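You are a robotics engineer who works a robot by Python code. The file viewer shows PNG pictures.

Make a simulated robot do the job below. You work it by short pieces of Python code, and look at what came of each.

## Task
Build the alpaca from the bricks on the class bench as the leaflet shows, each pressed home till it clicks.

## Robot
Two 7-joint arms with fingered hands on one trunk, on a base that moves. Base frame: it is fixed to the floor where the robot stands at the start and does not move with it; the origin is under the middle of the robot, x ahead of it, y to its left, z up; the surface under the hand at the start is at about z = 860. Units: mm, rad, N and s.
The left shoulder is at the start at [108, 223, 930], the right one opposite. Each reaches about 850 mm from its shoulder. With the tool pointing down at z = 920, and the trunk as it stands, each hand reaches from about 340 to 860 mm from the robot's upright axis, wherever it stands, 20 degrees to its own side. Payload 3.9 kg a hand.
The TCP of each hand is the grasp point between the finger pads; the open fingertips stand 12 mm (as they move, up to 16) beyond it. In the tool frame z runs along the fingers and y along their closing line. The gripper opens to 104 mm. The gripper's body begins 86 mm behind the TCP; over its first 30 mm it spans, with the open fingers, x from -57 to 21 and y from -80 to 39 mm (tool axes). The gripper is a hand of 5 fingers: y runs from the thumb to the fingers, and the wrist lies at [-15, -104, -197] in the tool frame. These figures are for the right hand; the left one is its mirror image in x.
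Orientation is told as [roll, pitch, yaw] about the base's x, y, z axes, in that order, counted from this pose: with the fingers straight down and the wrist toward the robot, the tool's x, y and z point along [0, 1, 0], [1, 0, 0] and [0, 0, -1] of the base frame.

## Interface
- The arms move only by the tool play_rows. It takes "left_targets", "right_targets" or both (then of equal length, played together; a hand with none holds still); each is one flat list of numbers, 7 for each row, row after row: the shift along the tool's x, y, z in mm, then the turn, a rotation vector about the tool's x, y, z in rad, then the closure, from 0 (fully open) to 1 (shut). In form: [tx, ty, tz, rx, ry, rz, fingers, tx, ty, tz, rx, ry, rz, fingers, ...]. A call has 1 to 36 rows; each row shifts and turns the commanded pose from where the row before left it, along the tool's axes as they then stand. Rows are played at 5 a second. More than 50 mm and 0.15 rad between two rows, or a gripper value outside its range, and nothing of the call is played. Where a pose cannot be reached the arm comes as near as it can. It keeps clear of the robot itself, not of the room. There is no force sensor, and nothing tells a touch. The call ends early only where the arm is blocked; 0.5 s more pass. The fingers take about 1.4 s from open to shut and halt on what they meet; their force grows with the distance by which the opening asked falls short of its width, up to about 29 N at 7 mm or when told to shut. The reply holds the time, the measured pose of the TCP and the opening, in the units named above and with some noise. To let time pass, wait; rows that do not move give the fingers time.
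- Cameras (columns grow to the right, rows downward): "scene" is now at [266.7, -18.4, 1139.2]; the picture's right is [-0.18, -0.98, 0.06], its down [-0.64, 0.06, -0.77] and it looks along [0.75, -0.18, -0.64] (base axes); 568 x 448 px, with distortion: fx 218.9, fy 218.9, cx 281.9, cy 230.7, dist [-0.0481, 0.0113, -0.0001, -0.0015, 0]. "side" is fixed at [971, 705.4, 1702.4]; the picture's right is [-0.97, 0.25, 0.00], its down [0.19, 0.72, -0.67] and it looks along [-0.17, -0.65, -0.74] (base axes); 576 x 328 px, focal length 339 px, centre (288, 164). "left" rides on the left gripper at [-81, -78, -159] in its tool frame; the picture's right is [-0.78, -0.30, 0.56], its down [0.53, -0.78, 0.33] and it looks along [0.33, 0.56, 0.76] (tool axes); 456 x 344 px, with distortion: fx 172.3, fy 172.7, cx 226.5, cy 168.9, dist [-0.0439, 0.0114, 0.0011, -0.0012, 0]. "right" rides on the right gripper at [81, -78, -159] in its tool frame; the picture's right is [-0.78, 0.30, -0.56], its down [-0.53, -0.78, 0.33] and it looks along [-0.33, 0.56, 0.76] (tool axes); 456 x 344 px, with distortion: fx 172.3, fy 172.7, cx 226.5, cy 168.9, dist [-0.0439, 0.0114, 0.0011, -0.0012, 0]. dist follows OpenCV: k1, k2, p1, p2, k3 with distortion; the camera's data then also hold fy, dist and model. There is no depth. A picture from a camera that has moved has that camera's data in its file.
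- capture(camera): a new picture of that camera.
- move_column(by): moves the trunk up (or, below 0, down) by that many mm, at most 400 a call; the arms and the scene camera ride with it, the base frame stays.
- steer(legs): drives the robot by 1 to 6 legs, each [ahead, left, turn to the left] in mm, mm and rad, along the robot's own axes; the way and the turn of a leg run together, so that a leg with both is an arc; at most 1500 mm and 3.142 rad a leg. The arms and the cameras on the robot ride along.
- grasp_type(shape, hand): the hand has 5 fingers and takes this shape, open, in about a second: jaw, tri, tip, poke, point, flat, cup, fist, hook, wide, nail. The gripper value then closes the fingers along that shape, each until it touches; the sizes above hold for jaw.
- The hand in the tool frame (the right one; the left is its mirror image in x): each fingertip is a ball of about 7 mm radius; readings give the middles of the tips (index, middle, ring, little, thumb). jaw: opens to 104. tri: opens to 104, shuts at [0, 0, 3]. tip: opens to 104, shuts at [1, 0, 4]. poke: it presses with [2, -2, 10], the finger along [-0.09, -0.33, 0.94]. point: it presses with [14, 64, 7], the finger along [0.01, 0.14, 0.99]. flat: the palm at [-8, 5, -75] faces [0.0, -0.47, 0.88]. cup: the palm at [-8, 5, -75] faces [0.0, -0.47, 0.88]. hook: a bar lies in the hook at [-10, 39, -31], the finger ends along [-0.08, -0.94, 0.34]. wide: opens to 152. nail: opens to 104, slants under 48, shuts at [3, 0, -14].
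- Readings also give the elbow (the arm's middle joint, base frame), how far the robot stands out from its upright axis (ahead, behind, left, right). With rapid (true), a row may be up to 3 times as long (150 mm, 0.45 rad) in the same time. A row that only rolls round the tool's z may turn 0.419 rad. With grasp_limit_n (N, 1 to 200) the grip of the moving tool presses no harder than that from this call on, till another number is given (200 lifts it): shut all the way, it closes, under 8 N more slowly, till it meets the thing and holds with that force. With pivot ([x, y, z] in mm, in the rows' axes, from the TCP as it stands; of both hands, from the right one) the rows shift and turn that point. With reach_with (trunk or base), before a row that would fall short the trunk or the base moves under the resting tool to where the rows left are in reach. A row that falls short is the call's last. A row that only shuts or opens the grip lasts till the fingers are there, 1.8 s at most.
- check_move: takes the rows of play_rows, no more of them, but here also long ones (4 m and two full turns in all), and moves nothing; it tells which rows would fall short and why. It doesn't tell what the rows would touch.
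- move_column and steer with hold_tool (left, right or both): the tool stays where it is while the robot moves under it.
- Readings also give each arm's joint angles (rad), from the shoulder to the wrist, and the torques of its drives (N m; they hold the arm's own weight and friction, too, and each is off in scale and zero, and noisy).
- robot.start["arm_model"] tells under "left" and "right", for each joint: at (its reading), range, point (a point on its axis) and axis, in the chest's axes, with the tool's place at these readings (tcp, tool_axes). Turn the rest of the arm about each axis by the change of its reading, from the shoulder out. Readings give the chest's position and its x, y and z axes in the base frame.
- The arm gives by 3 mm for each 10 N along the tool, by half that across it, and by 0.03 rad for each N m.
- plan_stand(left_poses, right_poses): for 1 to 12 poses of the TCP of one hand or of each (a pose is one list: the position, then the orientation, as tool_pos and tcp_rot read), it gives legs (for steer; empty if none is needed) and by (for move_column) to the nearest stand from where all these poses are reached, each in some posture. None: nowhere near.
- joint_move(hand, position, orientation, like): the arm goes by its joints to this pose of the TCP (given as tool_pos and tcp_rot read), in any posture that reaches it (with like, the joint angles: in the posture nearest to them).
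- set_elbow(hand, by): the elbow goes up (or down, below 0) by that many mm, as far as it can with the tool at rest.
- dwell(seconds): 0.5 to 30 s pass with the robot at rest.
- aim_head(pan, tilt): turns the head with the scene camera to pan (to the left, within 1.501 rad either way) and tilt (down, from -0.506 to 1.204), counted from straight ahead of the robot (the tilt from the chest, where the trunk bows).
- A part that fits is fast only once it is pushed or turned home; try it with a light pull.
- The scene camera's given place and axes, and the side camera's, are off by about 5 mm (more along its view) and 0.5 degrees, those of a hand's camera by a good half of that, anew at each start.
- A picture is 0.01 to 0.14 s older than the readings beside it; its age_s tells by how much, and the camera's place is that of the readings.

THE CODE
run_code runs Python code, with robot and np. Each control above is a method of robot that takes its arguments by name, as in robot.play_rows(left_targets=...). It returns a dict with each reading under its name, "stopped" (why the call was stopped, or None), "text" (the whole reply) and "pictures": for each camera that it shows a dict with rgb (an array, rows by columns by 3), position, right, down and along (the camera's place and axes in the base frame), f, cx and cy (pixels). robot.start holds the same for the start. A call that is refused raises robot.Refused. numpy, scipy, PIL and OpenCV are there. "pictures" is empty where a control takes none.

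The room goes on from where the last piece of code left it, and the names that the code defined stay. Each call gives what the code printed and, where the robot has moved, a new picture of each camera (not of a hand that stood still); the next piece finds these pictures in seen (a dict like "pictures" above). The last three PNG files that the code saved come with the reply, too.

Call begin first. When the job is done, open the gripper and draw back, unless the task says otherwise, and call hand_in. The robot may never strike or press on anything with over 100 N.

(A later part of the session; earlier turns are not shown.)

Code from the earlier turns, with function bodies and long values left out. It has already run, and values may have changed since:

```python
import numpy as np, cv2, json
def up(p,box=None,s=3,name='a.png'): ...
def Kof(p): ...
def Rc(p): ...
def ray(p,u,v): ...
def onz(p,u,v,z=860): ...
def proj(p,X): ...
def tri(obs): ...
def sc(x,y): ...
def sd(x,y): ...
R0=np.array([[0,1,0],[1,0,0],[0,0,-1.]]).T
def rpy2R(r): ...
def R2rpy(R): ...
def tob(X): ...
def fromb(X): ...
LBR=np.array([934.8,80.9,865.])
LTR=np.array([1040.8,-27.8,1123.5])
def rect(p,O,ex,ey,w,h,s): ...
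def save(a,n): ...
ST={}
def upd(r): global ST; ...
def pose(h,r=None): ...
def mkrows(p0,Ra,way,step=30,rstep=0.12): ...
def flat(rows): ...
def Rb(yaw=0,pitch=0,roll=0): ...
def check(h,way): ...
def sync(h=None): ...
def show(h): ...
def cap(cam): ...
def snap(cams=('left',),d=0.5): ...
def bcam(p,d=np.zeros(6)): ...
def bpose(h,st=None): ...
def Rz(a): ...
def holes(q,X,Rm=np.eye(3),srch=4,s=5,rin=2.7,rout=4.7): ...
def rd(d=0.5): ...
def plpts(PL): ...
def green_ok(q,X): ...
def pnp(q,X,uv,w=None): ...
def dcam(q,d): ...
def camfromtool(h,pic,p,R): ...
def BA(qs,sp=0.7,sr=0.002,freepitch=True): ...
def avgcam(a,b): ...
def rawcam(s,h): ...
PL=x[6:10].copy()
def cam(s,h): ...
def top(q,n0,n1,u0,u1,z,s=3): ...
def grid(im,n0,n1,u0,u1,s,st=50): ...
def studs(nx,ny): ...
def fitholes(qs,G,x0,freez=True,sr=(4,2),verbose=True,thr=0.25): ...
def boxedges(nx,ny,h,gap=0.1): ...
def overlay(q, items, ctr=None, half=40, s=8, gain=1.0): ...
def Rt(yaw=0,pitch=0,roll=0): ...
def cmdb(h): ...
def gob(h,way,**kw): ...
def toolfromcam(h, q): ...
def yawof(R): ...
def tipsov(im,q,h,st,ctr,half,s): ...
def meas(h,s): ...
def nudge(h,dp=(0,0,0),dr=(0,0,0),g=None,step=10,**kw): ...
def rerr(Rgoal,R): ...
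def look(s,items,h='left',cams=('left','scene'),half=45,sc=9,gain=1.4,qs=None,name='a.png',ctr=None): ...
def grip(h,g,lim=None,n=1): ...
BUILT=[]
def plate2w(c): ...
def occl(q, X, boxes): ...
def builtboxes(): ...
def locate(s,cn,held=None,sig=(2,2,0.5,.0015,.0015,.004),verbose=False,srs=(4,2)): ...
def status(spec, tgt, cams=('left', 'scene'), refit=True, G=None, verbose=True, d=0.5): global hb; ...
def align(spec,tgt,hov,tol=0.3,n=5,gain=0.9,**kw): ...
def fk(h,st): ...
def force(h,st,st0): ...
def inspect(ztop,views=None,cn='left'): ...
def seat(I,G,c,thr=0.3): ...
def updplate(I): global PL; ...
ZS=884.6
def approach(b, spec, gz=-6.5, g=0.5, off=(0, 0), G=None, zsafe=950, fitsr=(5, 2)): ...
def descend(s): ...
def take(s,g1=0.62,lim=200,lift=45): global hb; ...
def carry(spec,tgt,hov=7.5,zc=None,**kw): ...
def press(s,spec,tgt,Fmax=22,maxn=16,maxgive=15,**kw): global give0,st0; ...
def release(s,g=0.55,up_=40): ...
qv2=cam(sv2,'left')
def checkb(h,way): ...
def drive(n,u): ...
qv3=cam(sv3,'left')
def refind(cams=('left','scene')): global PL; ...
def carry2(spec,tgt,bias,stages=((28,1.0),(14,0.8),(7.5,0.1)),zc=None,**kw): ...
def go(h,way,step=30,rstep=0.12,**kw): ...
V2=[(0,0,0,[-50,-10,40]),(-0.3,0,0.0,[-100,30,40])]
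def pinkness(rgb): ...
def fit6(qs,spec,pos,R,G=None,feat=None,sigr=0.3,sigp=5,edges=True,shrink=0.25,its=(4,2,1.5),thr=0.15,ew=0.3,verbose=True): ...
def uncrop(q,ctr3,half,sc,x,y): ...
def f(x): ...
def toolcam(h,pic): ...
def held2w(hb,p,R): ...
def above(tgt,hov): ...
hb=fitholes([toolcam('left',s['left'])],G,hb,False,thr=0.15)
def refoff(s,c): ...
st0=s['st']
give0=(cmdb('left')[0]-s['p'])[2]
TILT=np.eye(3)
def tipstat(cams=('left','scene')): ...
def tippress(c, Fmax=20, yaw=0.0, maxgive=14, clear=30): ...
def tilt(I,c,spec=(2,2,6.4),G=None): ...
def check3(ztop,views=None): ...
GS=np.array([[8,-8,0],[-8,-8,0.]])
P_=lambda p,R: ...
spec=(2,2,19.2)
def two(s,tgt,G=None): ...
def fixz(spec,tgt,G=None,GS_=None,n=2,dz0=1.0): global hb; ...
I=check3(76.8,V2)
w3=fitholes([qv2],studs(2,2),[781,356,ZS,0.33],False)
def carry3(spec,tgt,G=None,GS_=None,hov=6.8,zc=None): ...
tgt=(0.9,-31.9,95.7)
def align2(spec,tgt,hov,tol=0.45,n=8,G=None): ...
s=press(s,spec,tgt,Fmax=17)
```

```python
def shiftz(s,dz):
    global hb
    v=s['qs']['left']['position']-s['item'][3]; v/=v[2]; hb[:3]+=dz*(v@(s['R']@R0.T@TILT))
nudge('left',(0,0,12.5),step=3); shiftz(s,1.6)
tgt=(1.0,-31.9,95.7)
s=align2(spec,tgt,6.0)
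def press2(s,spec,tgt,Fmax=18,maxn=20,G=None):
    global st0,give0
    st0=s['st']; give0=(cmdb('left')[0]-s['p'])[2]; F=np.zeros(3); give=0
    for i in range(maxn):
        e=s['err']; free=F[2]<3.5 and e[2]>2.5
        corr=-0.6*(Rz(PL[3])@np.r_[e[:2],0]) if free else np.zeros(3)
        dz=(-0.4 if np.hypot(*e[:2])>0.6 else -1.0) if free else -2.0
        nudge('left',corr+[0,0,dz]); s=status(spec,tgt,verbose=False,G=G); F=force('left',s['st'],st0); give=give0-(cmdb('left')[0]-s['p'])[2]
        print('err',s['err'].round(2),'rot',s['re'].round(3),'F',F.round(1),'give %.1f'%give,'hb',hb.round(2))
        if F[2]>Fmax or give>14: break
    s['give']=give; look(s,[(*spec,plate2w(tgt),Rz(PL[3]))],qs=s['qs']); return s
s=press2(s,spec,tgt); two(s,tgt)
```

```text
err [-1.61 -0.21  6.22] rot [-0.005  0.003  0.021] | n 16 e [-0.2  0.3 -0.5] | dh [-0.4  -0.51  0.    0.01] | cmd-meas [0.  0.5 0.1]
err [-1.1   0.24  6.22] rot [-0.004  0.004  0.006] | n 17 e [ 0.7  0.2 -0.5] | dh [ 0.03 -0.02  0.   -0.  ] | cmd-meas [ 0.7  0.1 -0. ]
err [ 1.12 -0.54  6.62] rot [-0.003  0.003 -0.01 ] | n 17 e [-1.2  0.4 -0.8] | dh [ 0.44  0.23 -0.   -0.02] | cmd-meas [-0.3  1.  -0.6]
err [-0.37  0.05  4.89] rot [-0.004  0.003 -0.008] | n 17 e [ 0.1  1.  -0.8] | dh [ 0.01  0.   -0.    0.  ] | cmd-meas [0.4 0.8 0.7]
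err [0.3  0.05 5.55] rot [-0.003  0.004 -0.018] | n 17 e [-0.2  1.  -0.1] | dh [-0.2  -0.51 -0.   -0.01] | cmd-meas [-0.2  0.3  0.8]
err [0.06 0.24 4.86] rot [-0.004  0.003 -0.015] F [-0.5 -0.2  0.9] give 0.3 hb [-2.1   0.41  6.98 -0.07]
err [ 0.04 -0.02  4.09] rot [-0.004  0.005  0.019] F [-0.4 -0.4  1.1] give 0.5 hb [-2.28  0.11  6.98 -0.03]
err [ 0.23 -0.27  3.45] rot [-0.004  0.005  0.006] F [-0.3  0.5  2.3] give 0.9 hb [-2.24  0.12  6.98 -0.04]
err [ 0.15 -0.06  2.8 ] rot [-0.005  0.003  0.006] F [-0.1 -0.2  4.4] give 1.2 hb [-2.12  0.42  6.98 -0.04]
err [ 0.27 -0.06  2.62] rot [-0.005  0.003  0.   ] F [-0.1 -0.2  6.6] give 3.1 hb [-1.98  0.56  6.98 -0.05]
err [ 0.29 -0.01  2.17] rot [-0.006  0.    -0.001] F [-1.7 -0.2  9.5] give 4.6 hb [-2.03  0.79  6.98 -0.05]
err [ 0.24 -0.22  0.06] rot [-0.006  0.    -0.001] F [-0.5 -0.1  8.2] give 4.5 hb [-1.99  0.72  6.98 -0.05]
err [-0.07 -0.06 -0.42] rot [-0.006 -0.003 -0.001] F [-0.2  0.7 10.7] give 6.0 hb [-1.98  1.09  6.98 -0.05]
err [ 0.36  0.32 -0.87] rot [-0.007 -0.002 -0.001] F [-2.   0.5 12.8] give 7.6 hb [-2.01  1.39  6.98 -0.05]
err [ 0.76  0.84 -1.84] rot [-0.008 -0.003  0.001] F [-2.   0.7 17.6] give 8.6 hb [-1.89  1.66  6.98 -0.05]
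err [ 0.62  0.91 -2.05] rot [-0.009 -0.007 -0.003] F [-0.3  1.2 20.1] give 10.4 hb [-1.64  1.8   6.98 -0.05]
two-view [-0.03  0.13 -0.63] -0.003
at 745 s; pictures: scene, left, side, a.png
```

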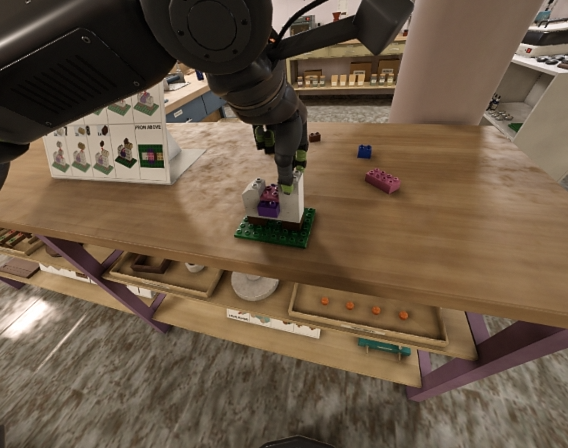

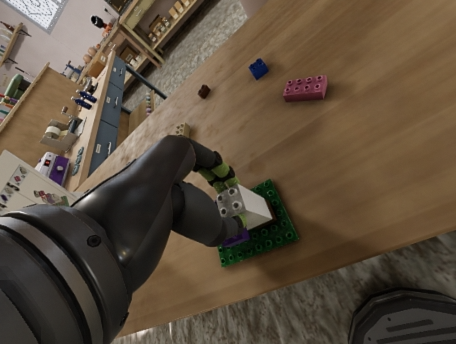

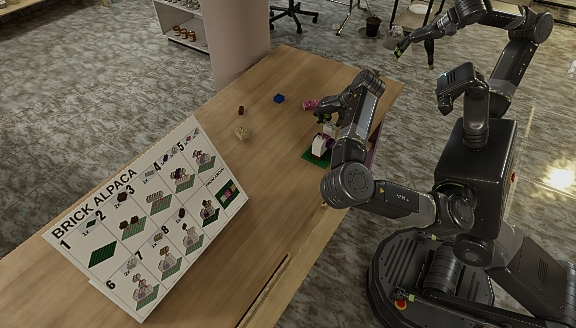

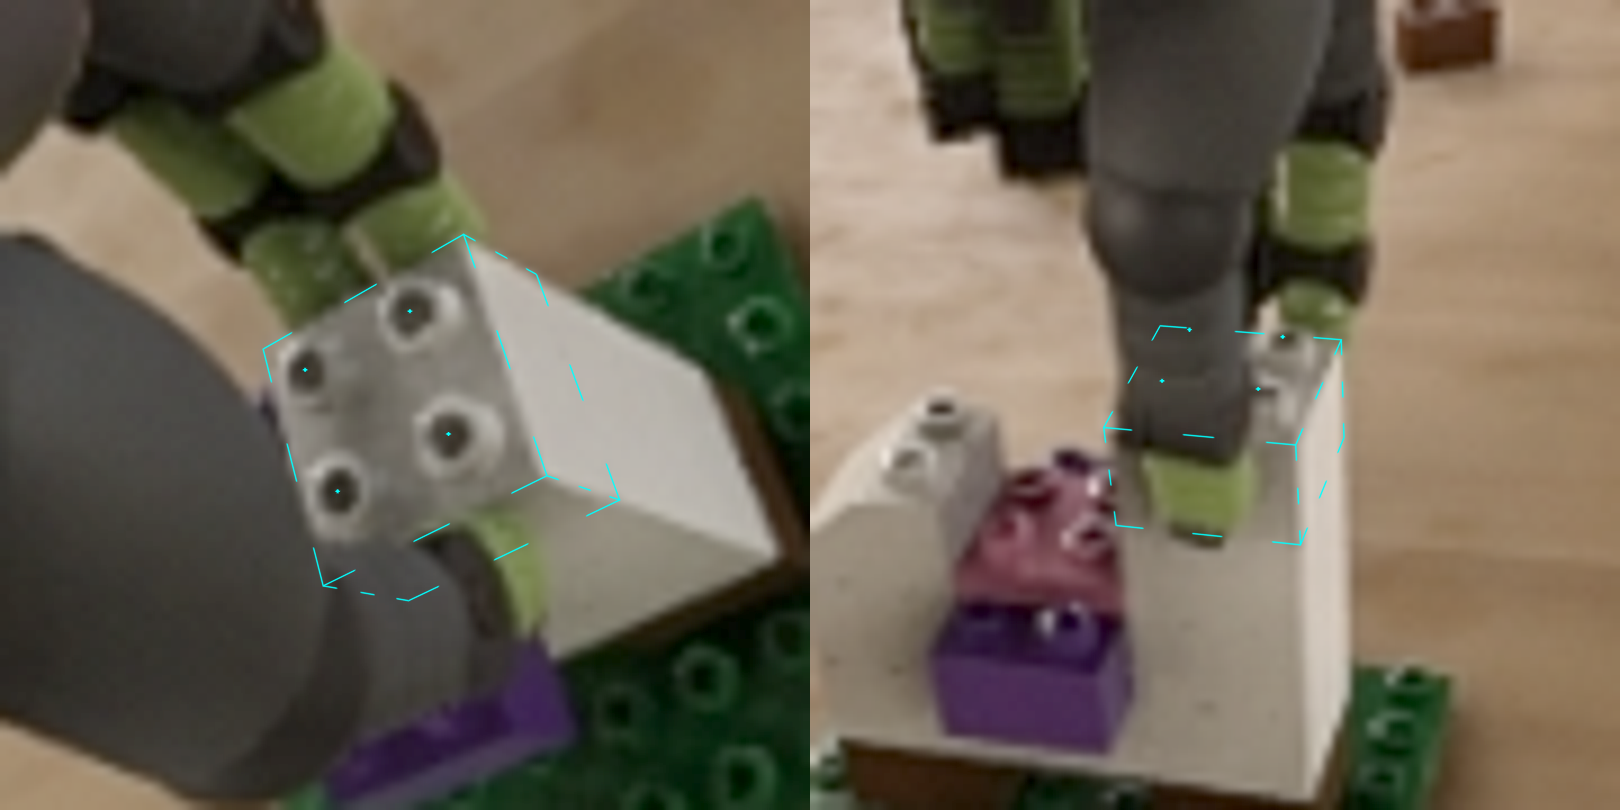

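```python
release(s); BUILT.append((2,2,19.2,0,-32,96))
I=check3(96,V2); tilt(I,(0,-32,96)); seat(I,GS,(0,32,76.8))
tn=fitholes([qv3],studs(2,3),[780,519.5,ZS,1.19],False,(5,2))
gob('left',[(np.array([600,520,1020.]),Rt(0.2),0.5)])
drive(80,300)
for z in (950,878): print(checkb('left',[(np.array([700,520,1000.]),Rt(0.8),0.5),(np.r_[tn[:2],z],Rt(tn[3]),0.5)]).split('\n')[0])
```

```text
left studs 13 inl 13 e [0.089 0.659 0.509] [-0.101  0.098 -0.108]
left studs 17 inl 17 e [-0.05  -0.342  0.412] [-0.441  0.483 -1.774]
scene studs 11 inl 11 e [ 0.056 -0.281 -0.611] [ 0.019 -0.196 -5.678]
plate [495.436 440.495 871.838  -0.051] moved [0. 0.] 0.003
tilt (0, -32, 96) [ 1.12 -0.11 -0.58] [0.01  0.01  0.002]
seat (0, 32, 76.8) [ 0.89  0.14 -0.34] 0.009
fit [779.596 519.597 884.6     1.202] n 6 med res 0.03
robot at [ 82.4 295.4   0. ] 0.006
every row is in reach
every row is in reach
at 758 s; pictures: scene, right, left, side
```

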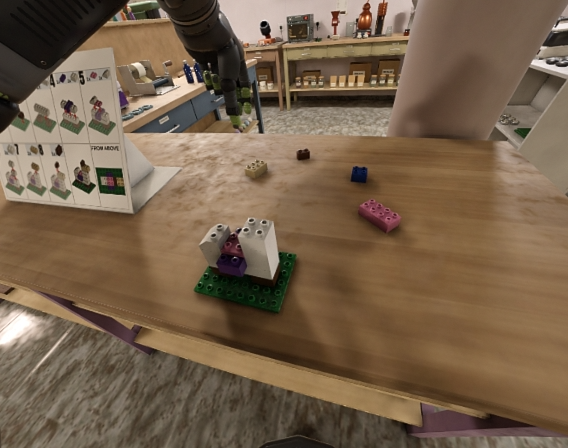

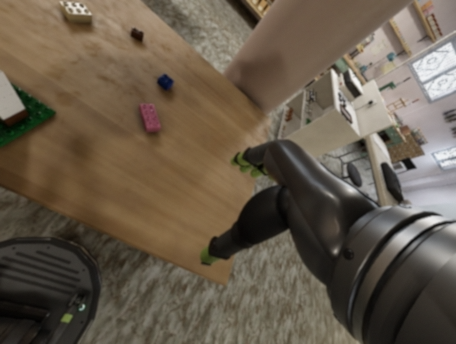

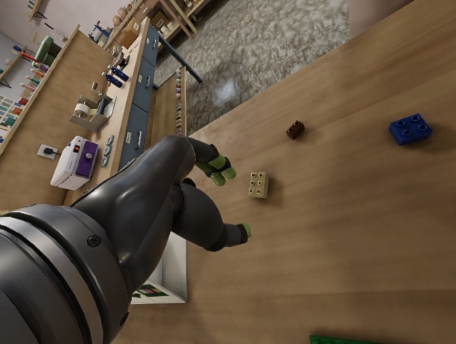

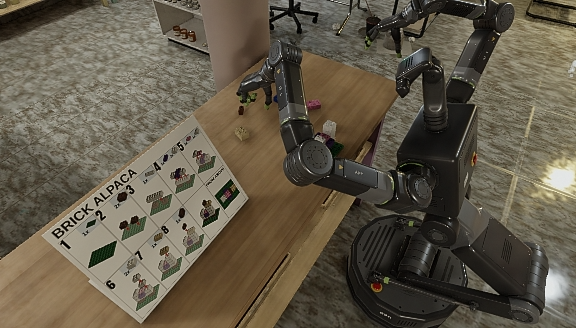

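```python
def armclear():
    tcp,pts,axs=fk('left',ST); P_=[pts[1],pts[3],pts[5]]; M=np.array([plate2w([x,y,z]) for x in(-32,32) for y,z in((-64,115),(-16,115),(48,77))]); d=[]
    for a,b in zip(P_[:-1],P_[1:]):
        t=np.clip((M-a)@(b-a)/((b-a)@(b-a)),0,1); d.append(np.linalg.norm(M-a-t[:,None]*(b-a),axis=1).min())
    print('elbow',pts[3].round(),'axis-to-model distances',np.round(d)); return min(d)
spec=(2,3,19.2); G=studs(2,3)
gob('left',[(np.array([700,520,1000.]),Rt(0.8),0.5),(np.r_[tn[:2],960],Rt(tn[3]),0.5)],rstep=0.1); d_=armclear()
assert d_>120
s=approach(tn,spec,off=(0,8),zsafe=940,fitsr=(6,2)); d_=armclear()
if d_>105: s=descend(s); armclear()
```

```text
elbow [ 473.  576. 1081.] axis-to-model distances [136. 158.]
fit [780.423 519.524 884.6     1.197] n 6 med res 0.05
fit [780.148 519.86  884.6     1.202] n 6 med res 0.06
over [ 0.7  1.2 24.2] [-0.001  0.006  1.194]
elbow [ 476.  609. 1060.] axis-to-model distances [140. 143.]
at [-2.  -2.8  2.6] [ 0.005 -0.002  0.002]
at [-0.2  0.6 -0.2] [-0.002 -0.007  0.001]
elbow [ 477.  614. 1052.] axis-to-model distances [139. 132.]
at 768 s; pictures: scene, left, side, a.png
```

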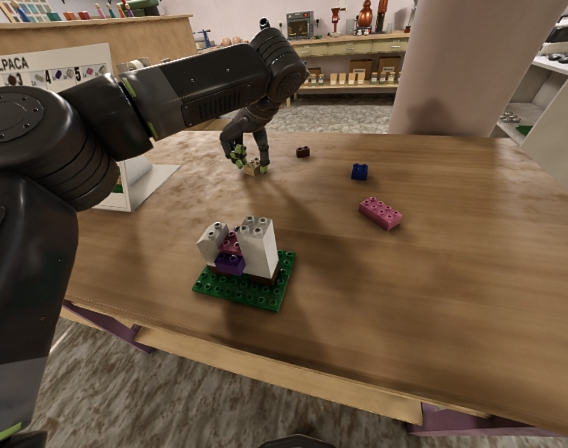

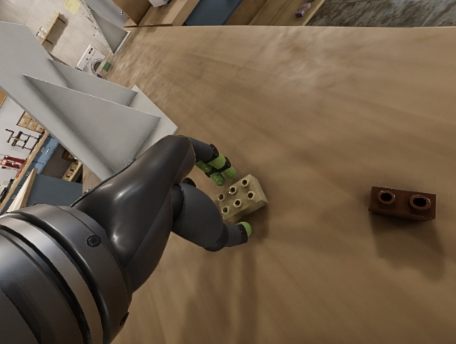

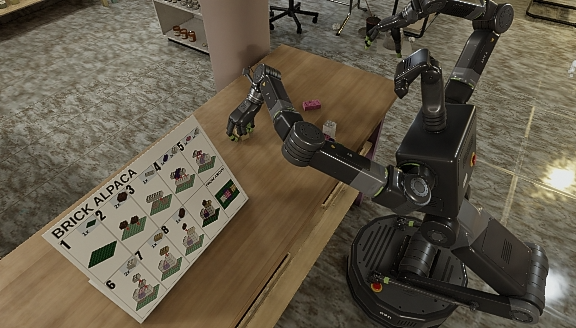

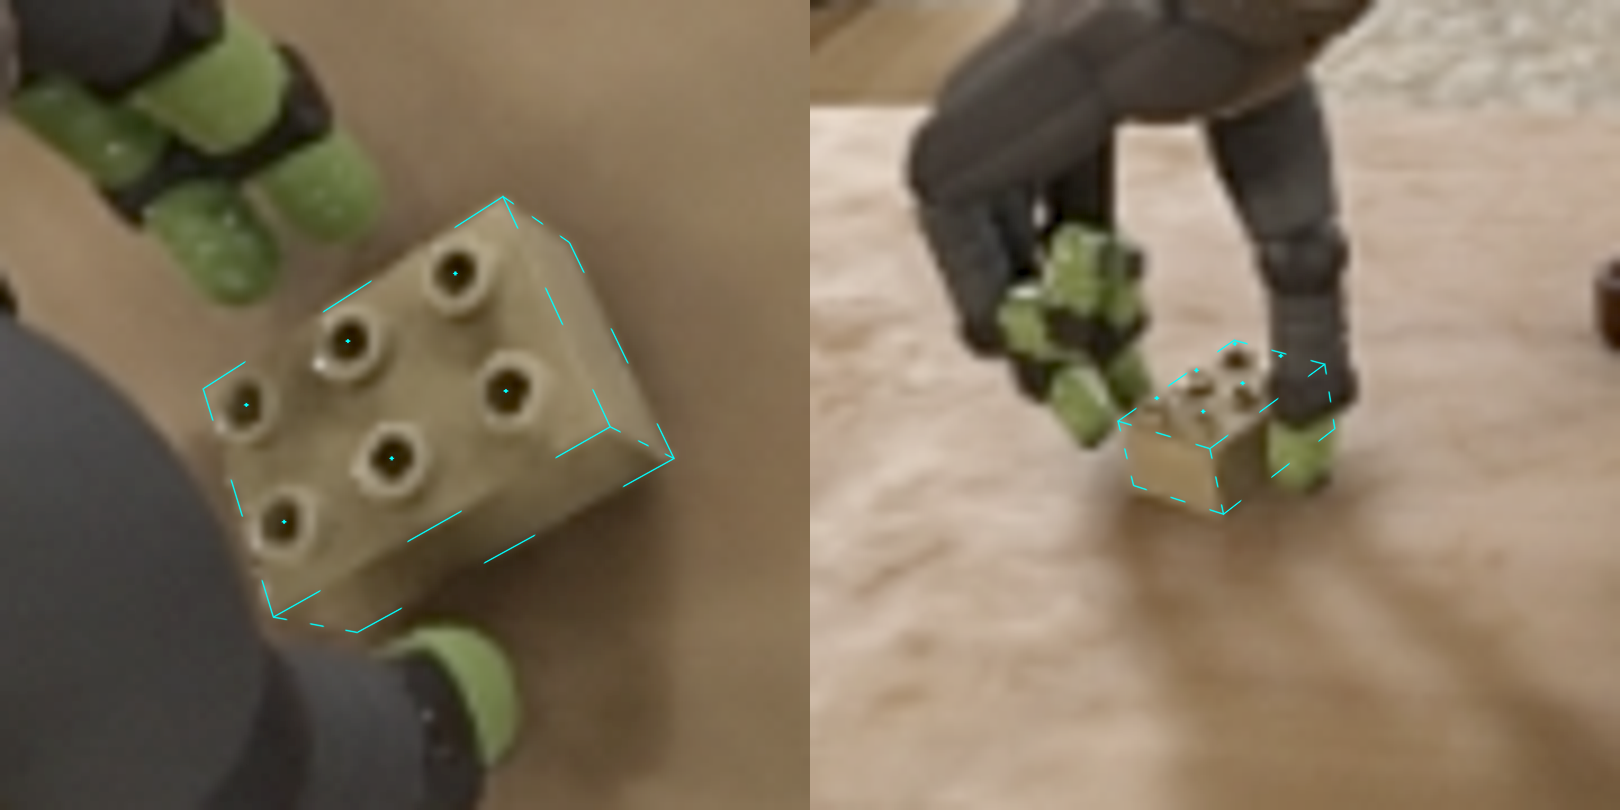

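```python
GE=studs(1,2); er=fitholes([cam(s,'left')],GE,[860.3,418.5,ZS,0.47],False,(6,2))
take(s,lim=17,lift=60); hb[2]+=0.8
gob('left',[(np.array([720,520,1010.]),Rt(0.8),1),(np.array([620,510,1030.]),Rt(-0.05),1)],step=20,rstep=0.08)
drive(-35,315)
gob('left',[(np.array([500,490,1030.]),Rt(-0.05),1)],step=20); s=refind()
def probe(spec,tgt,G=None,zc=3.8):
    s=align2(spec,tgt,7.5,tol=0.7,n=4,G=G); st0=s['st']; prev=None
    for i in range(14):
        e=s['err']; nudge('left',-0.5*(Rz(PL[3])@np.r_[e[:2],0])+[0,0,-0.9]); s=status(spec,tgt,G=G,verbose=False); F=force('left',s['st'],st0); print('  probe',s['err'].round(2),F.round(1))
        if F[2]>2.6: break
    return s
tgt=(1.2,-40.0,114.7)
pa,Ra=above(tgt,25); gob('left',[(np.r_[pa[:2],1030],Ra,1),(pa,Ra,1)],step=20,rstep=0.08)
s=align(spec,tgt,12,tol=0.9,n=3,G=G); s=probe(spec,tgt,G); two(s,tgt,G); look(s,[s['item']],qs=s['qs'])
```

```text
fit [861.77  419.313 884.6     0.489] n 2 med res 0.01
hb [-0.494 -8.385  6.727 -0.001]
fit [ 0.486 -8.456  6.727  0.028] n 6 med res 0.07
fit [ 0.879 -8.122  6.727  0.008] n 6 med res 0.05
fit [ 0.485 -8.162  6.727  0.017] n 6 med res 0.05
25.8 [[-8.1, 20.4, 4.0], [8.8, 19.1, 3.7], [24.7, -4.1, -65.2], [36.6, -4.7, -70.3], [-0.2, -21.7, 2.7]]
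robot at [-35.7 318.8   0. ] 0.011
left studs 13 inl 13 e [ 0.452 -0.309  0.009] [ 0.071  0.007 -3.038]
scene studs 12 inl 11 e [-0.465  0.313  0.043] [-0.562 -0.037  3.195]
plate [495.862 440.759 871.838  -0.055]
err [ 2.9   0.1  24.11] rot [0.003 0.005 0.037] | n 16 e [-0.1  0.  -0.3] | dh [-1.59 -1.24  0.    0.04] | cmd-meas [-4.6 -1.1  0.9]
err [-0.06  0.4  13.36] rot [-0.001 -0.005 -0.024] | n 17 e [ 0.4  0.8 -1.1] | dh [ 0.01  0.44  0.   -0.03] | cmd-meas [-4.6 -1.   0.7]
err [-0.23  0.83 11.26] rot [-0.001 -0.001 -0.041] | n 15 e [ 0.1  0.4 -0.5] | dh [-0.36  0.71  0.   -0.04] | cmd-meas [-4.5 -1.1  1.6]
err [-0.14  1.   11.23] rot [-0.001 -0.001 -0.048] | n 16 e [ 0.2  0.4 -0.6] | dh [ 0.    0.07  0.   -0.01] | cmd-meas [-4.5 -1.2  1.7]
err [ 0.46 -0.63  8.61] rot [0.    0.001 0.015] | n 17 e [ 0.9  0.3 -0.3] | dh [ 0.64 -0.29  0.    0.04] | cmd-meas [-4.1 -0.6  1.7]
err [-0.68 -1.06  8.43] rot [0.001 0.002 0.01 ] | n 17 e [ 0.1  1.1 -0.8] | dh [ 0.22 -0.06  0.    0.01] | cmd-meas [-3.1  0.2  1.1]
err [-1.13 -0.71  7.4 ] rot [0.001 0.001 0.007] | n 14 e [ 0.   0.3 -0.5] | dh [-0.11  0.06  0.   -0.  ] | cmd-meas [-2.3  0.6  1.4]
  probe [-0.26  0.12  7.22] [ 0.  -0.1  0.4]
  probe [-0.37  0.13  7.19] [-0.4  0.2  0.9]
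  probe [-0.55  0.53  5.55] [-0.3 -0.2  0.3]
  probe [-0.81  0.43  4.55] [-0.2  0.3 -0.1]
  probe [-0.12  0.61  3.69] [-0.1  0.1 -0.1]
  probe [-0.51  0.12  3.57] [-0.2  0.6  0.3]
  probe [-0.36  0.31  2.8 ] [0.2 0.9 1.9]
  probe [-0.26  0.51  2.44] [0.3 0.5 4.2]
two-view [-0.78 -0.03  3.47] -0.0
at 799 s; pictures: scene, right, left, side, b.png, a.png
```

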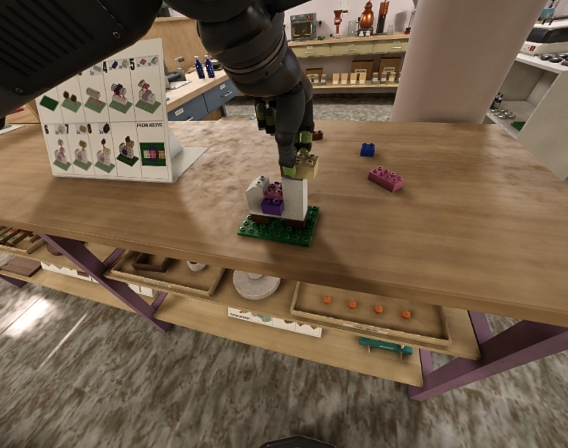

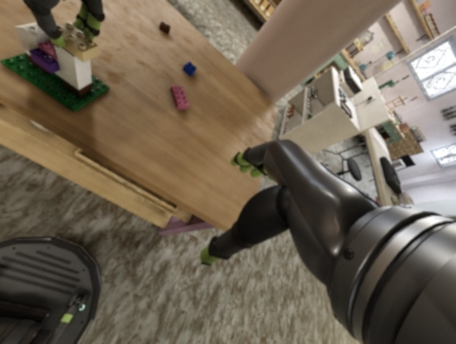

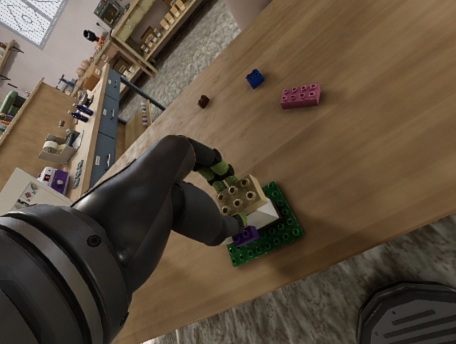

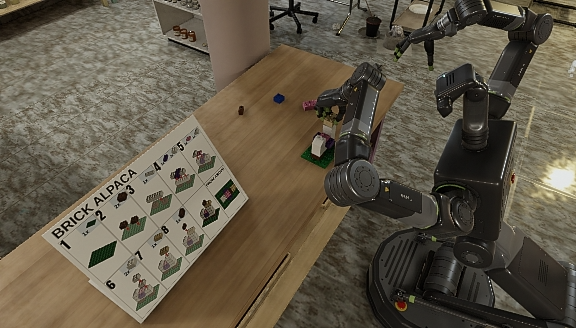

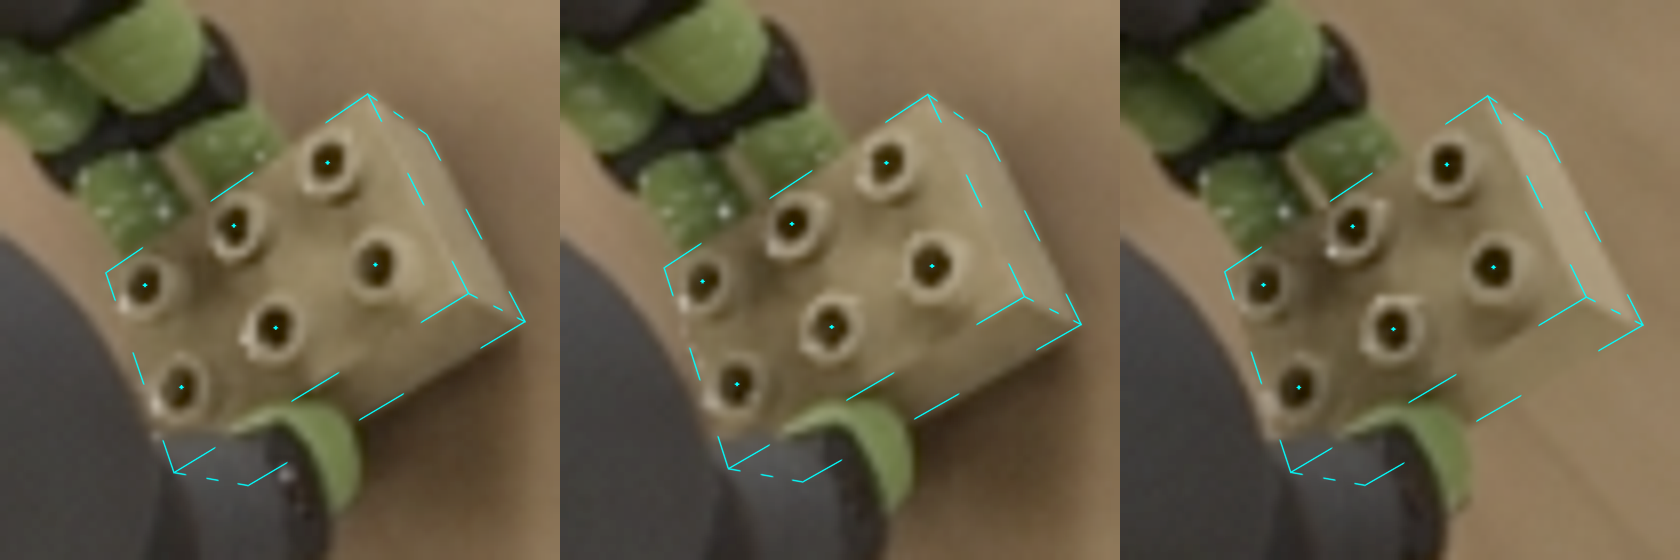

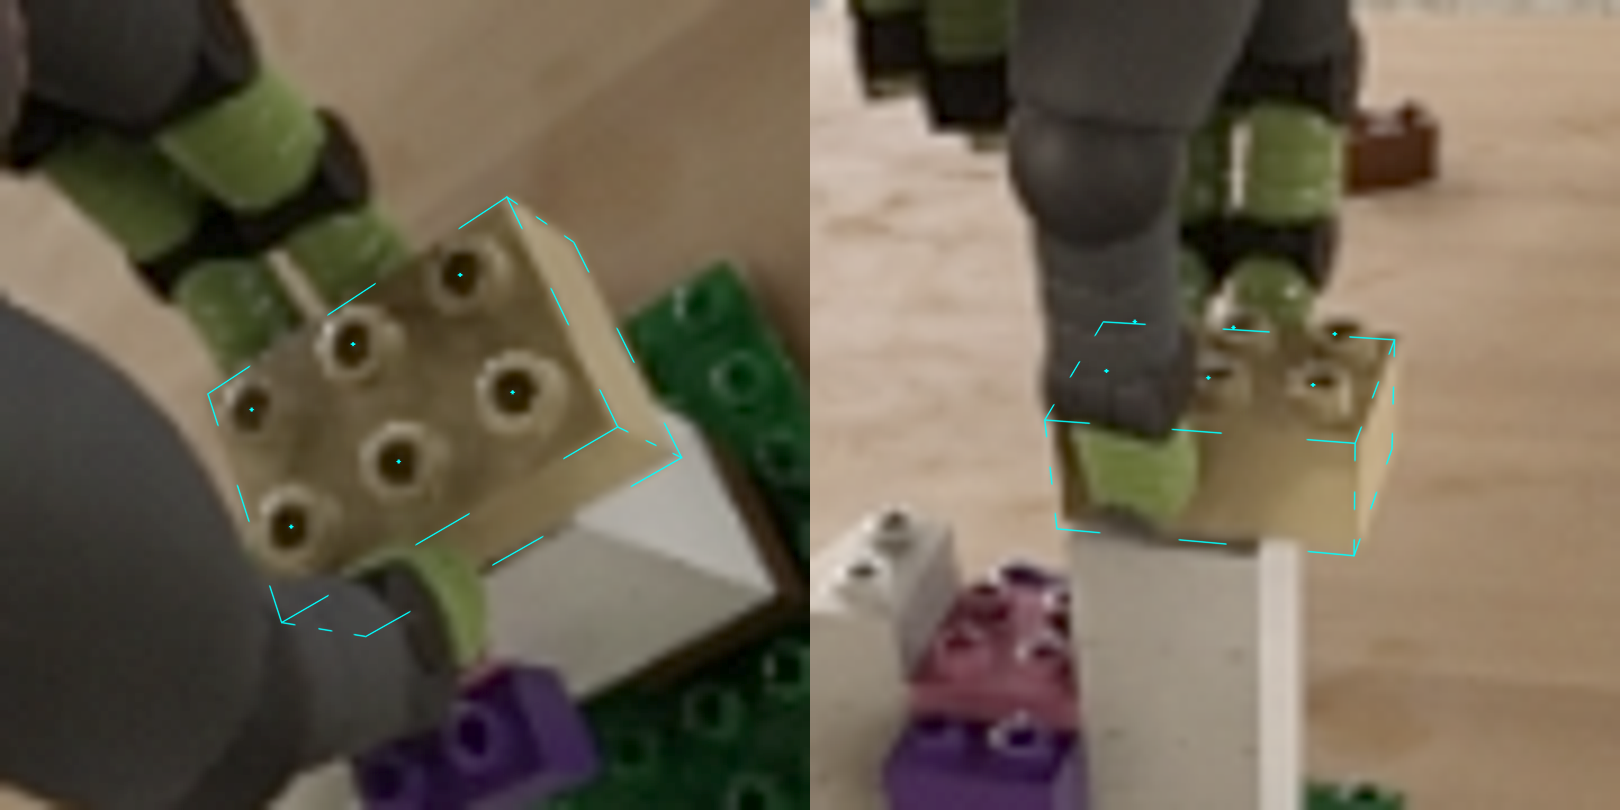

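```python
shiftz(s,1.1); nudge('left',(0.3,0,3.0)); s=align2(spec,tgt,5.3,tol=0.4,G=G)
s=press2(s,spec,tgt,G=G); two(s,tgt,G)
```

```text
err [-0.89 -0.2   4.11] rot [ 0.002  0.002 -0.001] | n 17 e [-0.9  1.9 -0.3] | dh [-0.14 -0.3   0.    0.  ] | cmd-meas [-1.3 -1.3  1.6]
err [-1.01  1.27  5.42] rot [-0.     0.002  0.003] | n 16 e [-1.6  2.1 -0.5] | dh [ 0.04  0.19 -0.    0.  ] | cmd-meas [-0.6 -2.5  1.2]
err [-1.08  1.16  5.7 ] rot [ 0.002  0.002 -0.003] | n 17 e [-2.5  4.  -0.6] | dh [-0.02 -0.21  0.   -0.01] | cmd-meas [ 0.1 -3.5  0.8]
err [0.3  0.3  6.15] rot [0.001 0.002 0.001] | n 15 e [-0.7  2.8 -0.4] | dh [0.14 0.12 0.   0.  ] | cmd-meas [-0.4 -3.3  0.1]
err [ 0.46 -0.19  5.97] rot [0.001 0.002 0.002] | n 17 e [-1.4  2.6 -1. ] | dh [ 0.02  0.01 -0.   -0.  ] | cmd-meas [-0.7 -3.  -0.4]
err [ 0.4  -1.02  6.19] rot [-0.001  0.002  0.002] | n 16 e [-2.1  2.6 -0.9] | dh [-0.01 -0.02  0.    0.  ] | cmd-meas [-0.9 -2.  -1. ]
err [ 0.52 -1.16  5.21] rot [0.001 0.003 0.   ] | n 16 e [-2.1  2.7 -0.7] | dh [ 0.1  -0.11  0.   -0.  ] | cmd-meas [-1.2 -1.3 -0.7]
err [-0.15  0.78  4.69] rot [0.001 0.002 0.002] | n 17 e [-2.5  3.  -0.7] | dh [-0.05  0.07  0.    0.  ] | cmd-meas [-1.  -2.3 -0.1]
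err [-0.61 -0.4   4.78] rot [ 0.001  0.001 -0.004] F [ 0.2  0.6 -0.5] give 0.5 hb [-1.08 -8.88  8.63  0.01]
err [-0.44 -0.29  4.25] rot [ 0.002  0.001 -0.005] F [ 0.  -0.2 -0.5] give 0.4 hb [-1.02 -8.88  8.63  0.01]
err [-0.26 -0.02  3.53] rot [0.001 0.001 0.   ] F [ 0.6 -0.2  1.6] give 0.6 hb [-0.85 -8.81  8.63  0.02]
err [-0.2   0.12  3.6 ] rot [-0.    -0.    -0.001] F [-1.7  0.   4.3] give 1.7 hb [-0.8  -8.74  8.63  0.01]
err [-0.05  0.38  3.21] rot [-0.002 -0.001 -0.   ] F [-0.4  0.1  7. ] give 3.3 hb [-0.65 -8.56  8.63  0.01]
err [0.26 0.29 2.83] rot [-0.002 -0.002  0.004] F [-1.5  0.1  9.8] give 4.9 hb [-0.45 -8.31  8.63  0.02]
err [-0.06  0.4  -0.02] rot [-0.003 -0.004  0.003] F [ 0.5 -0.7  8.5] give 4.1 hb [-0.38 -8.52  8.63  0.02]
err [ 0.19  0.58 -0.75] rot [-0.004 -0.004  0.007] F [-0.8 -0.6 13.9] give 5.3 hb [-0.31 -8.43  8.63  0.02]
err [ 0.15  0.58 -0.87] rot [-0.004 -0.007  0.003] F [-0.9 -0.5 15.1] give 7.2 hb [-0.24 -8.35  8.63  0.02]
err [ 0.36  0.57 -1.35] rot [-0.004 -0.009  0.001] F [-0.2  0.2 17.1] give 8.7 hb [-0.22 -8.75  8.63  0.01]
err [ 0.51  0.69 -1.64] rot [-0.005 -0.009  0.003] F [-0.8  1.2 19.3] give 10.4 hb [-0.22 -8.63  8.63  0.02]
two-view [-0.18  0.05 -0.29] 0.001
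at 817 s; pictures: scene, left, side, a.png
```

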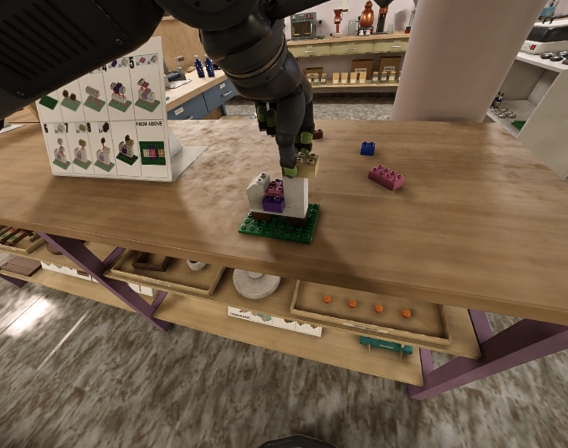

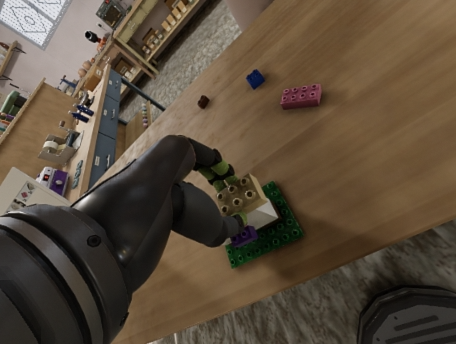

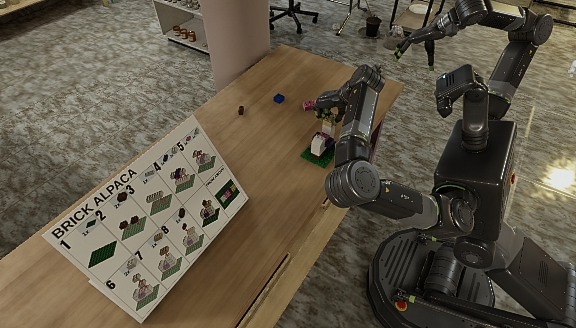

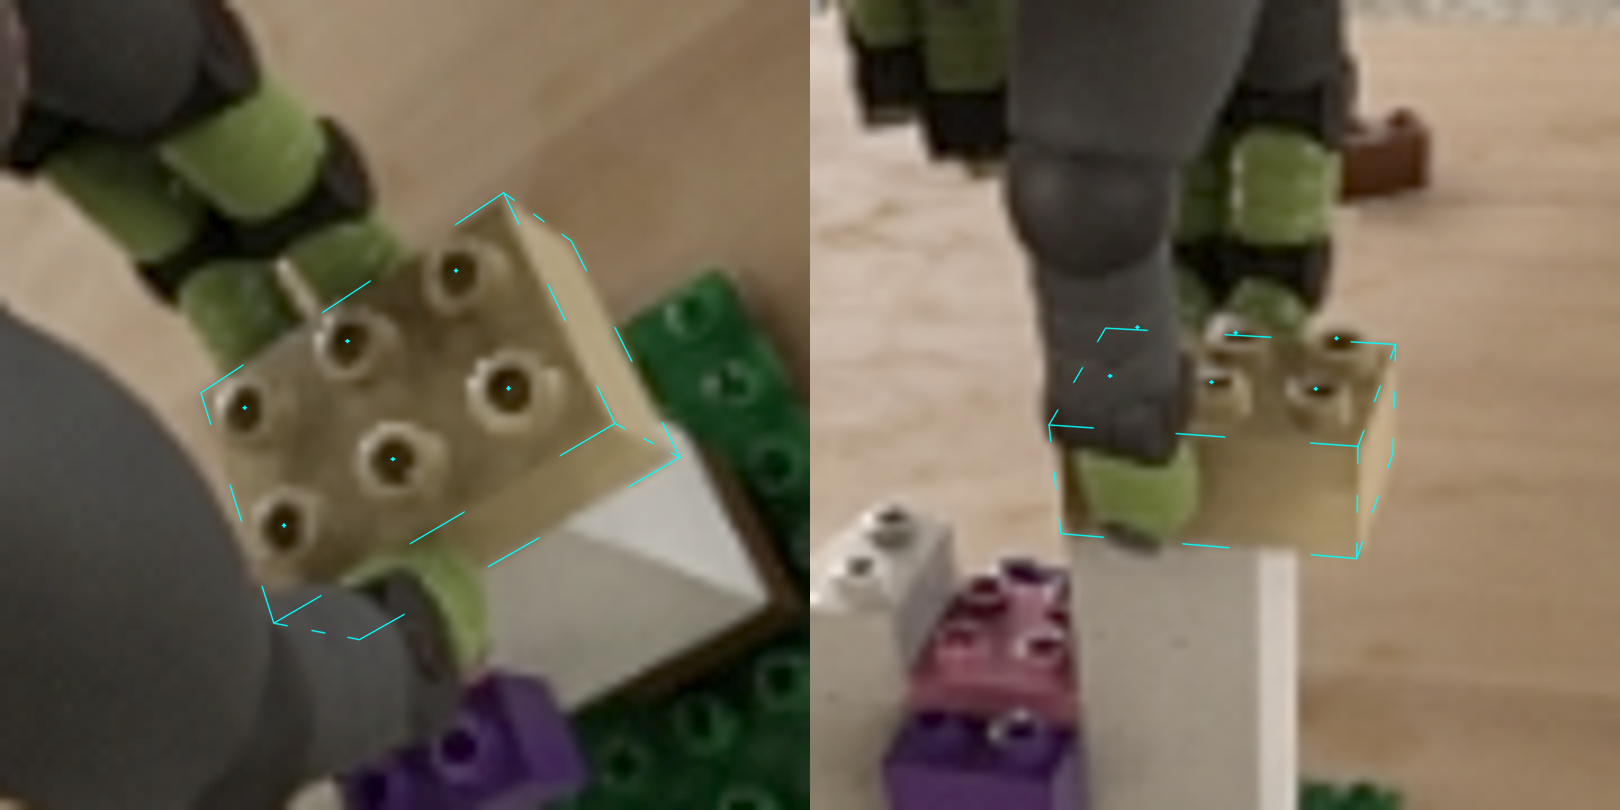

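```python
release(s); BUILT.append((2,3,19.2,0,-40,115.2))
I=check3(115.2,V2); tilt(I,(0,-40,115.2),(2,3,19.2)); seat(I,GS,(0,32,76.8))
for yw in (PL[3]+np.pi/2,PL[3]-np.pi/2):
    c_=plate2w([1.3,-24,134.4-7.5])
    print(round(yw,2),checkb('left',[(np.array([540,500,1045.]),Rt(yw/2),0.6),(c_+[0,0,30],Rt(yw),0.6),(c_,Rt(yw),0.6),(c_-[0,0,12],Rt(yw),0.6)]).split('\n')[0])
print(robot.plan_stand(left_poses=[P_([862,419,878],Rt(0.49)),P_([862,419,930],Rt(0.49))])['text'])
```

```text
left studs 13 inl 13 e [-2.054  2.778  0.487] [-0.128  0.128 -6.061]
left studs 15 inl 15 e [-1.319  2.423 -0.116] [-0.444  0.07  -5.636]
scene studs 12 inl 12 e [-3.687  2.079  0.2  ] [-0.447  0.066 -6.436]
plate [498.186 438.331 871.838  -0.048] moved [ 2.3 -2.4] 0.006
tilt (0, -40, 115.2) [ 1.36 -0.09 -0.77] [-0.002 -0.01  -0.   ]
seat (0, 32, 76.8) [ 1.06  0.22 -0.66] 0.003
1.52 every row is in reach
-1.62 every row is in reach
legs: [[150.0, 0.0, 0.0], [0.0, 0.0, -0.524]]
by: 0.0
at 826 s; pictures: scene, left, side
```

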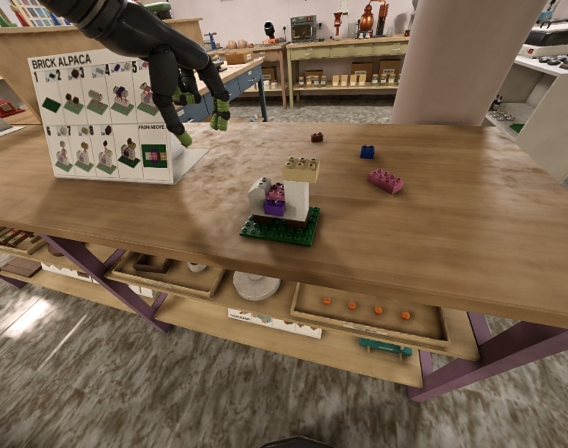

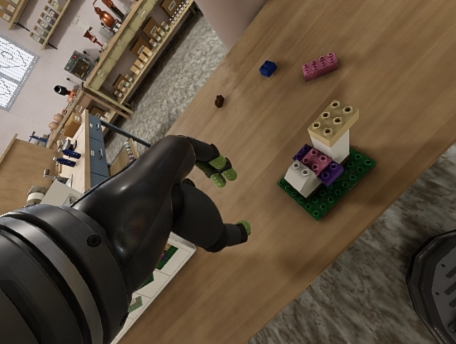

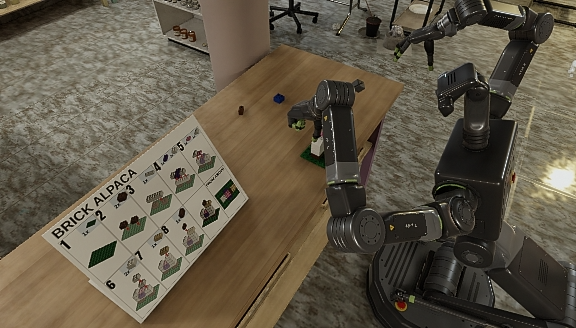

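```python
gob('left',[(np.array([520,520,1070.]),Rt(-0.1),0.66),(np.array([570,400,1070.]),Rt(0.3),0.66)])
r=upd(robot.steer(legs=[[0,0,-0.5]])); rd(); sync()
drive(78,465)
print(bpose('left')[0],yawof(bpose('left')[1]),ST['stands out']); armclear()
er[2]=ZS
way=[(np.array([760,380,1040.]),Rt(0.3),0.66),(np.r_[er[:2],960],Rt(er[3]),0.66),(np.r_[er[:2],877],Rt(er[3]),0.66)]
print(checkb('left',way).split('\n')[0])
```

```text
robot at [ 78.2 462.6   0. ] -0.505
[ 648.58   237.882 1071.   ] [ 0.002 -0.002 -0.212] [667.0, 452.0, 357.0, 528.0]
elbow [ 522.  550. 1143.] axis-to-model distances [143. 196.]
every row is in reach
at 834 s; pictures: scene, right, left, side
```

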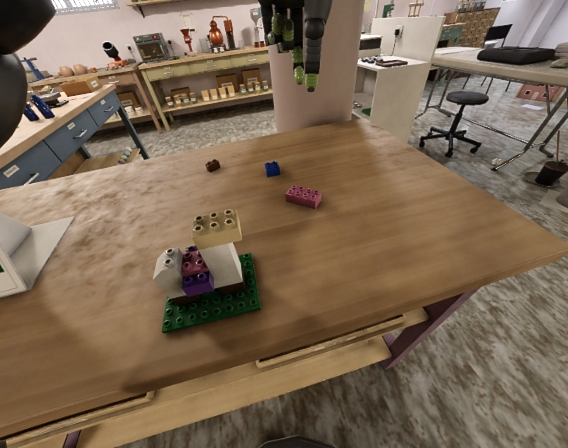

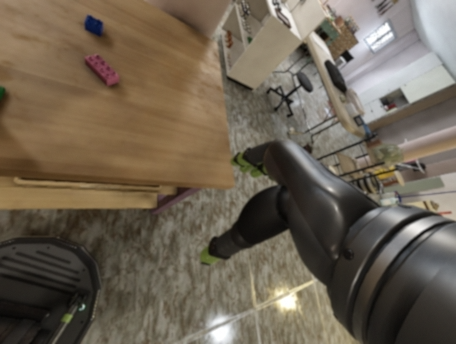

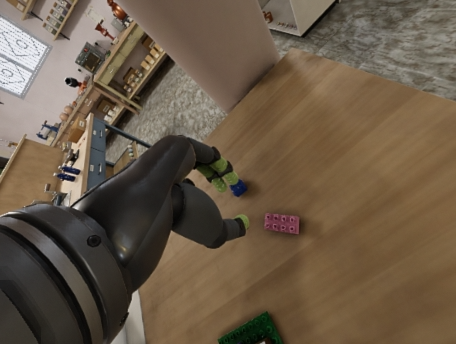

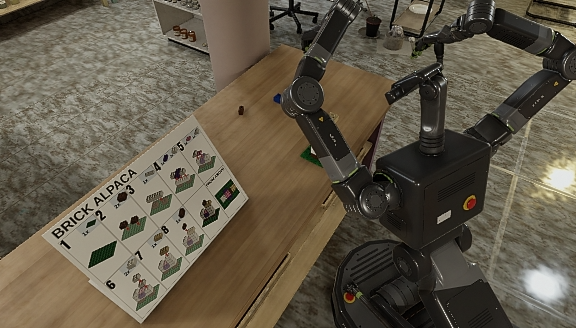

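```python
def leafclear():
    tcp,pts,axs=fk('left',ST); P_=[pts[1],pts[3],pts[5]]; a0,a1=tob(LBR),tob(LTR); M=a0+np.linspace(0,1,20)[:,None]*(a1-a0); d=[]
    for a,b in zip(P_[:-1],P_[1:]):
        t=np.clip((M-a)@(b-a)/((b-a)@(b-a)),0,1); d.append(np.linalg.norm(M-a-t[:,None]*(b-a),axis=1).min())
    print('   leaflet',np.round(d)); return min(d)
spec=(1,2,19.2); G=GE
for w in [way[0],(np.r_[er[:2],990],Rt(er[3]),0.66),(np.r_[er[:2],935],Rt(er[3]),0.66)]:
    gob('left',[w],rstep=0.1); assert armclear()>105 and leafclear()>110
s=approach(er,spec,g=0.66,gz=-6.0,zsafe=925,fitsr=(6,2)); assert armclear()>100 and leafclear()>105
s=descend(s); armclear(); leafclear()
```

```text
elbow [ 548.  623. 1120.] axis-to-model distances [159. 215.]
   leaflet [196. 196.]
elbow [ 568.  595. 1086.] axis-to-model distances [136. 180.]
   leaflet [188. 188.]
elbow [ 580.  619. 1064.] axis-to-model distances [140. 177.]
   leaflet [156. 156.]
fit [861.17  419.284 884.6     0.494] n 2 med res 0.03
fit [861.062 418.968 884.6     0.502] n 2 med res 0.01
over [ 0.2  1.  24.1] [ 0.002 -0.007  0.502]
elbow [ 583.  624. 1054.] axis-to-model distances [141. 169.]
   leaflet [147. 147.]
at [-2.   1.7 -0. ] [-0.002  0.001  0.011]
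at [ 0.  -0.6  0.2] [-0.004  0.001  0.03 ]
elbow [ 587.  629. 1042.] axis-to-model distances [141. 163.]
   leaflet [137. 137.]
at 844 s; pictures: scene, left, side, a.png
```

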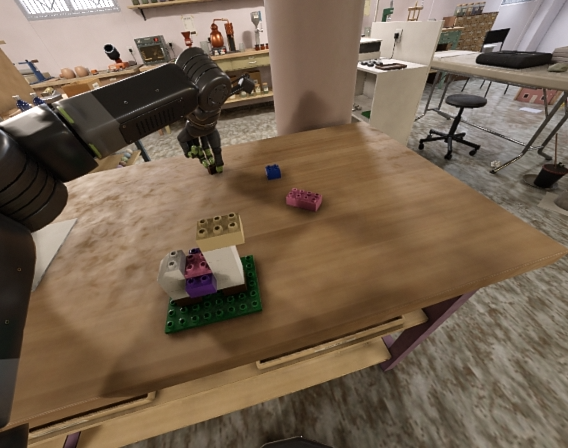

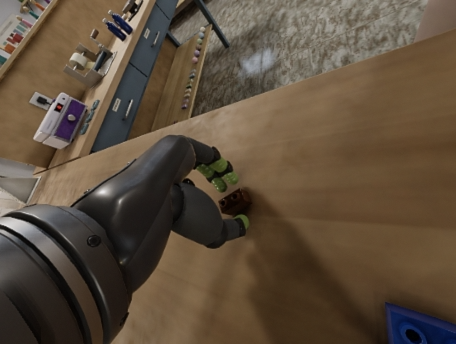

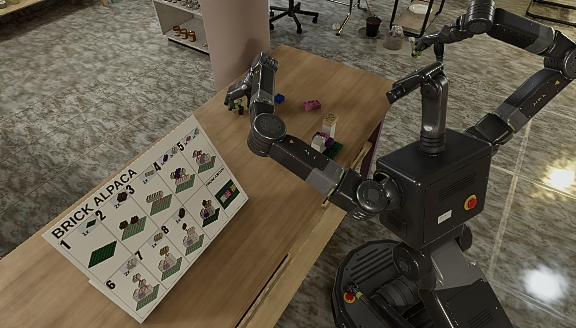

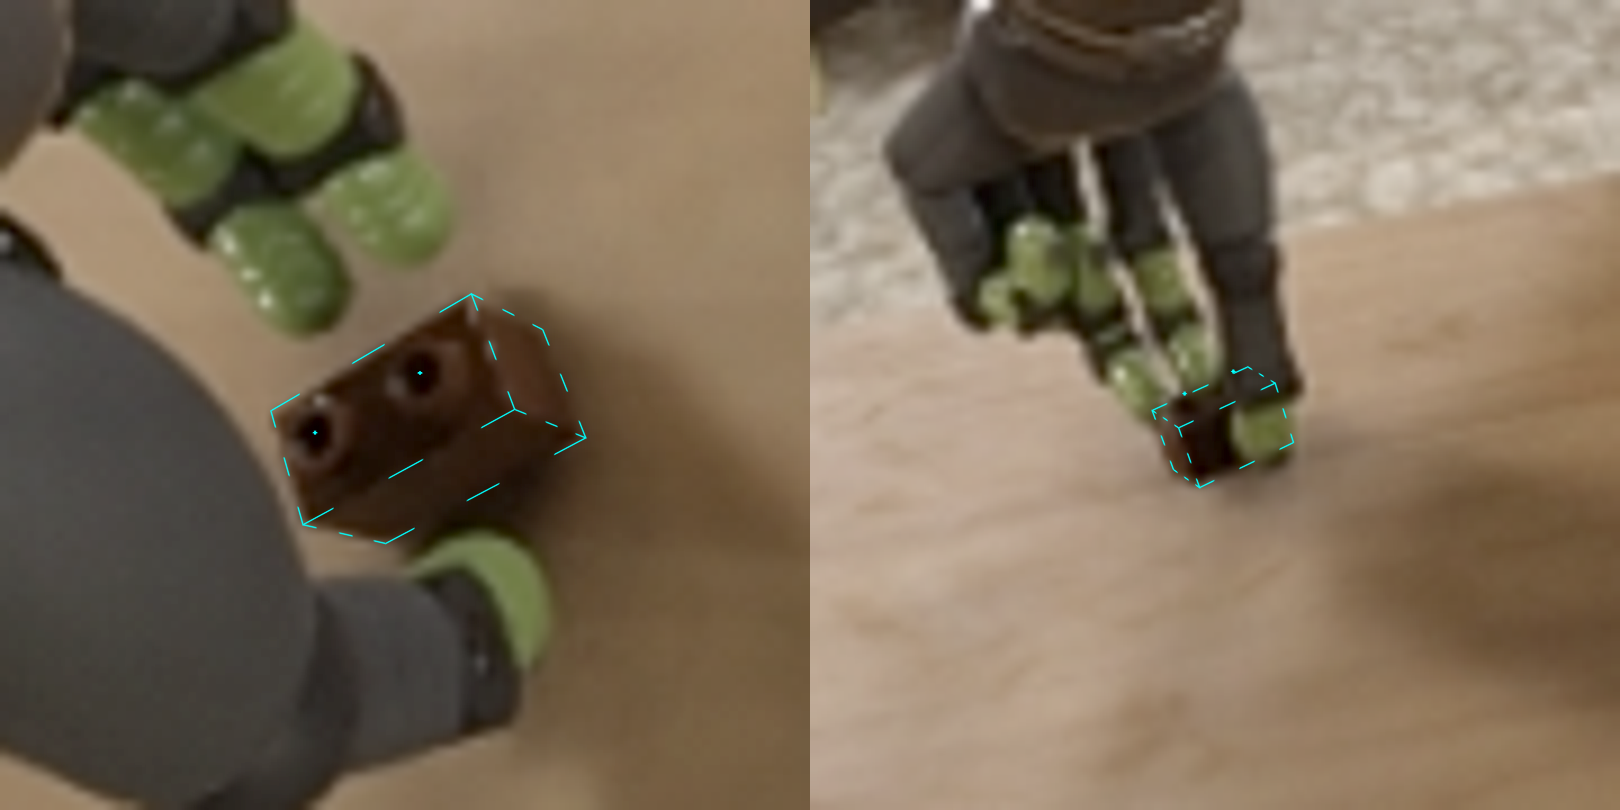

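```python
take(s,g1=0.78,lim=13,lift=50)
```

```text
hb [ 0.254  0.511  5.827 -0.03 ]
fit [ 0.322  1.067  5.827 -0.025] n 2 med res 0.04
fit [ 0.236  0.313  5.827 -0.031] n 2 med res 0.05
fit [ 0.297  0.54   5.827 -0.042] n 2 med res 0.04
10.5 [[-9.6, 11.9, 4.1], [7.8, 12.7, 3.7], [24.9, -5.4, -65.5], [37.6, -6.0, -70.5], [-0.8, -12.5, 3.5]]
at 851 s; pictures: scene, left, side, b.png
```

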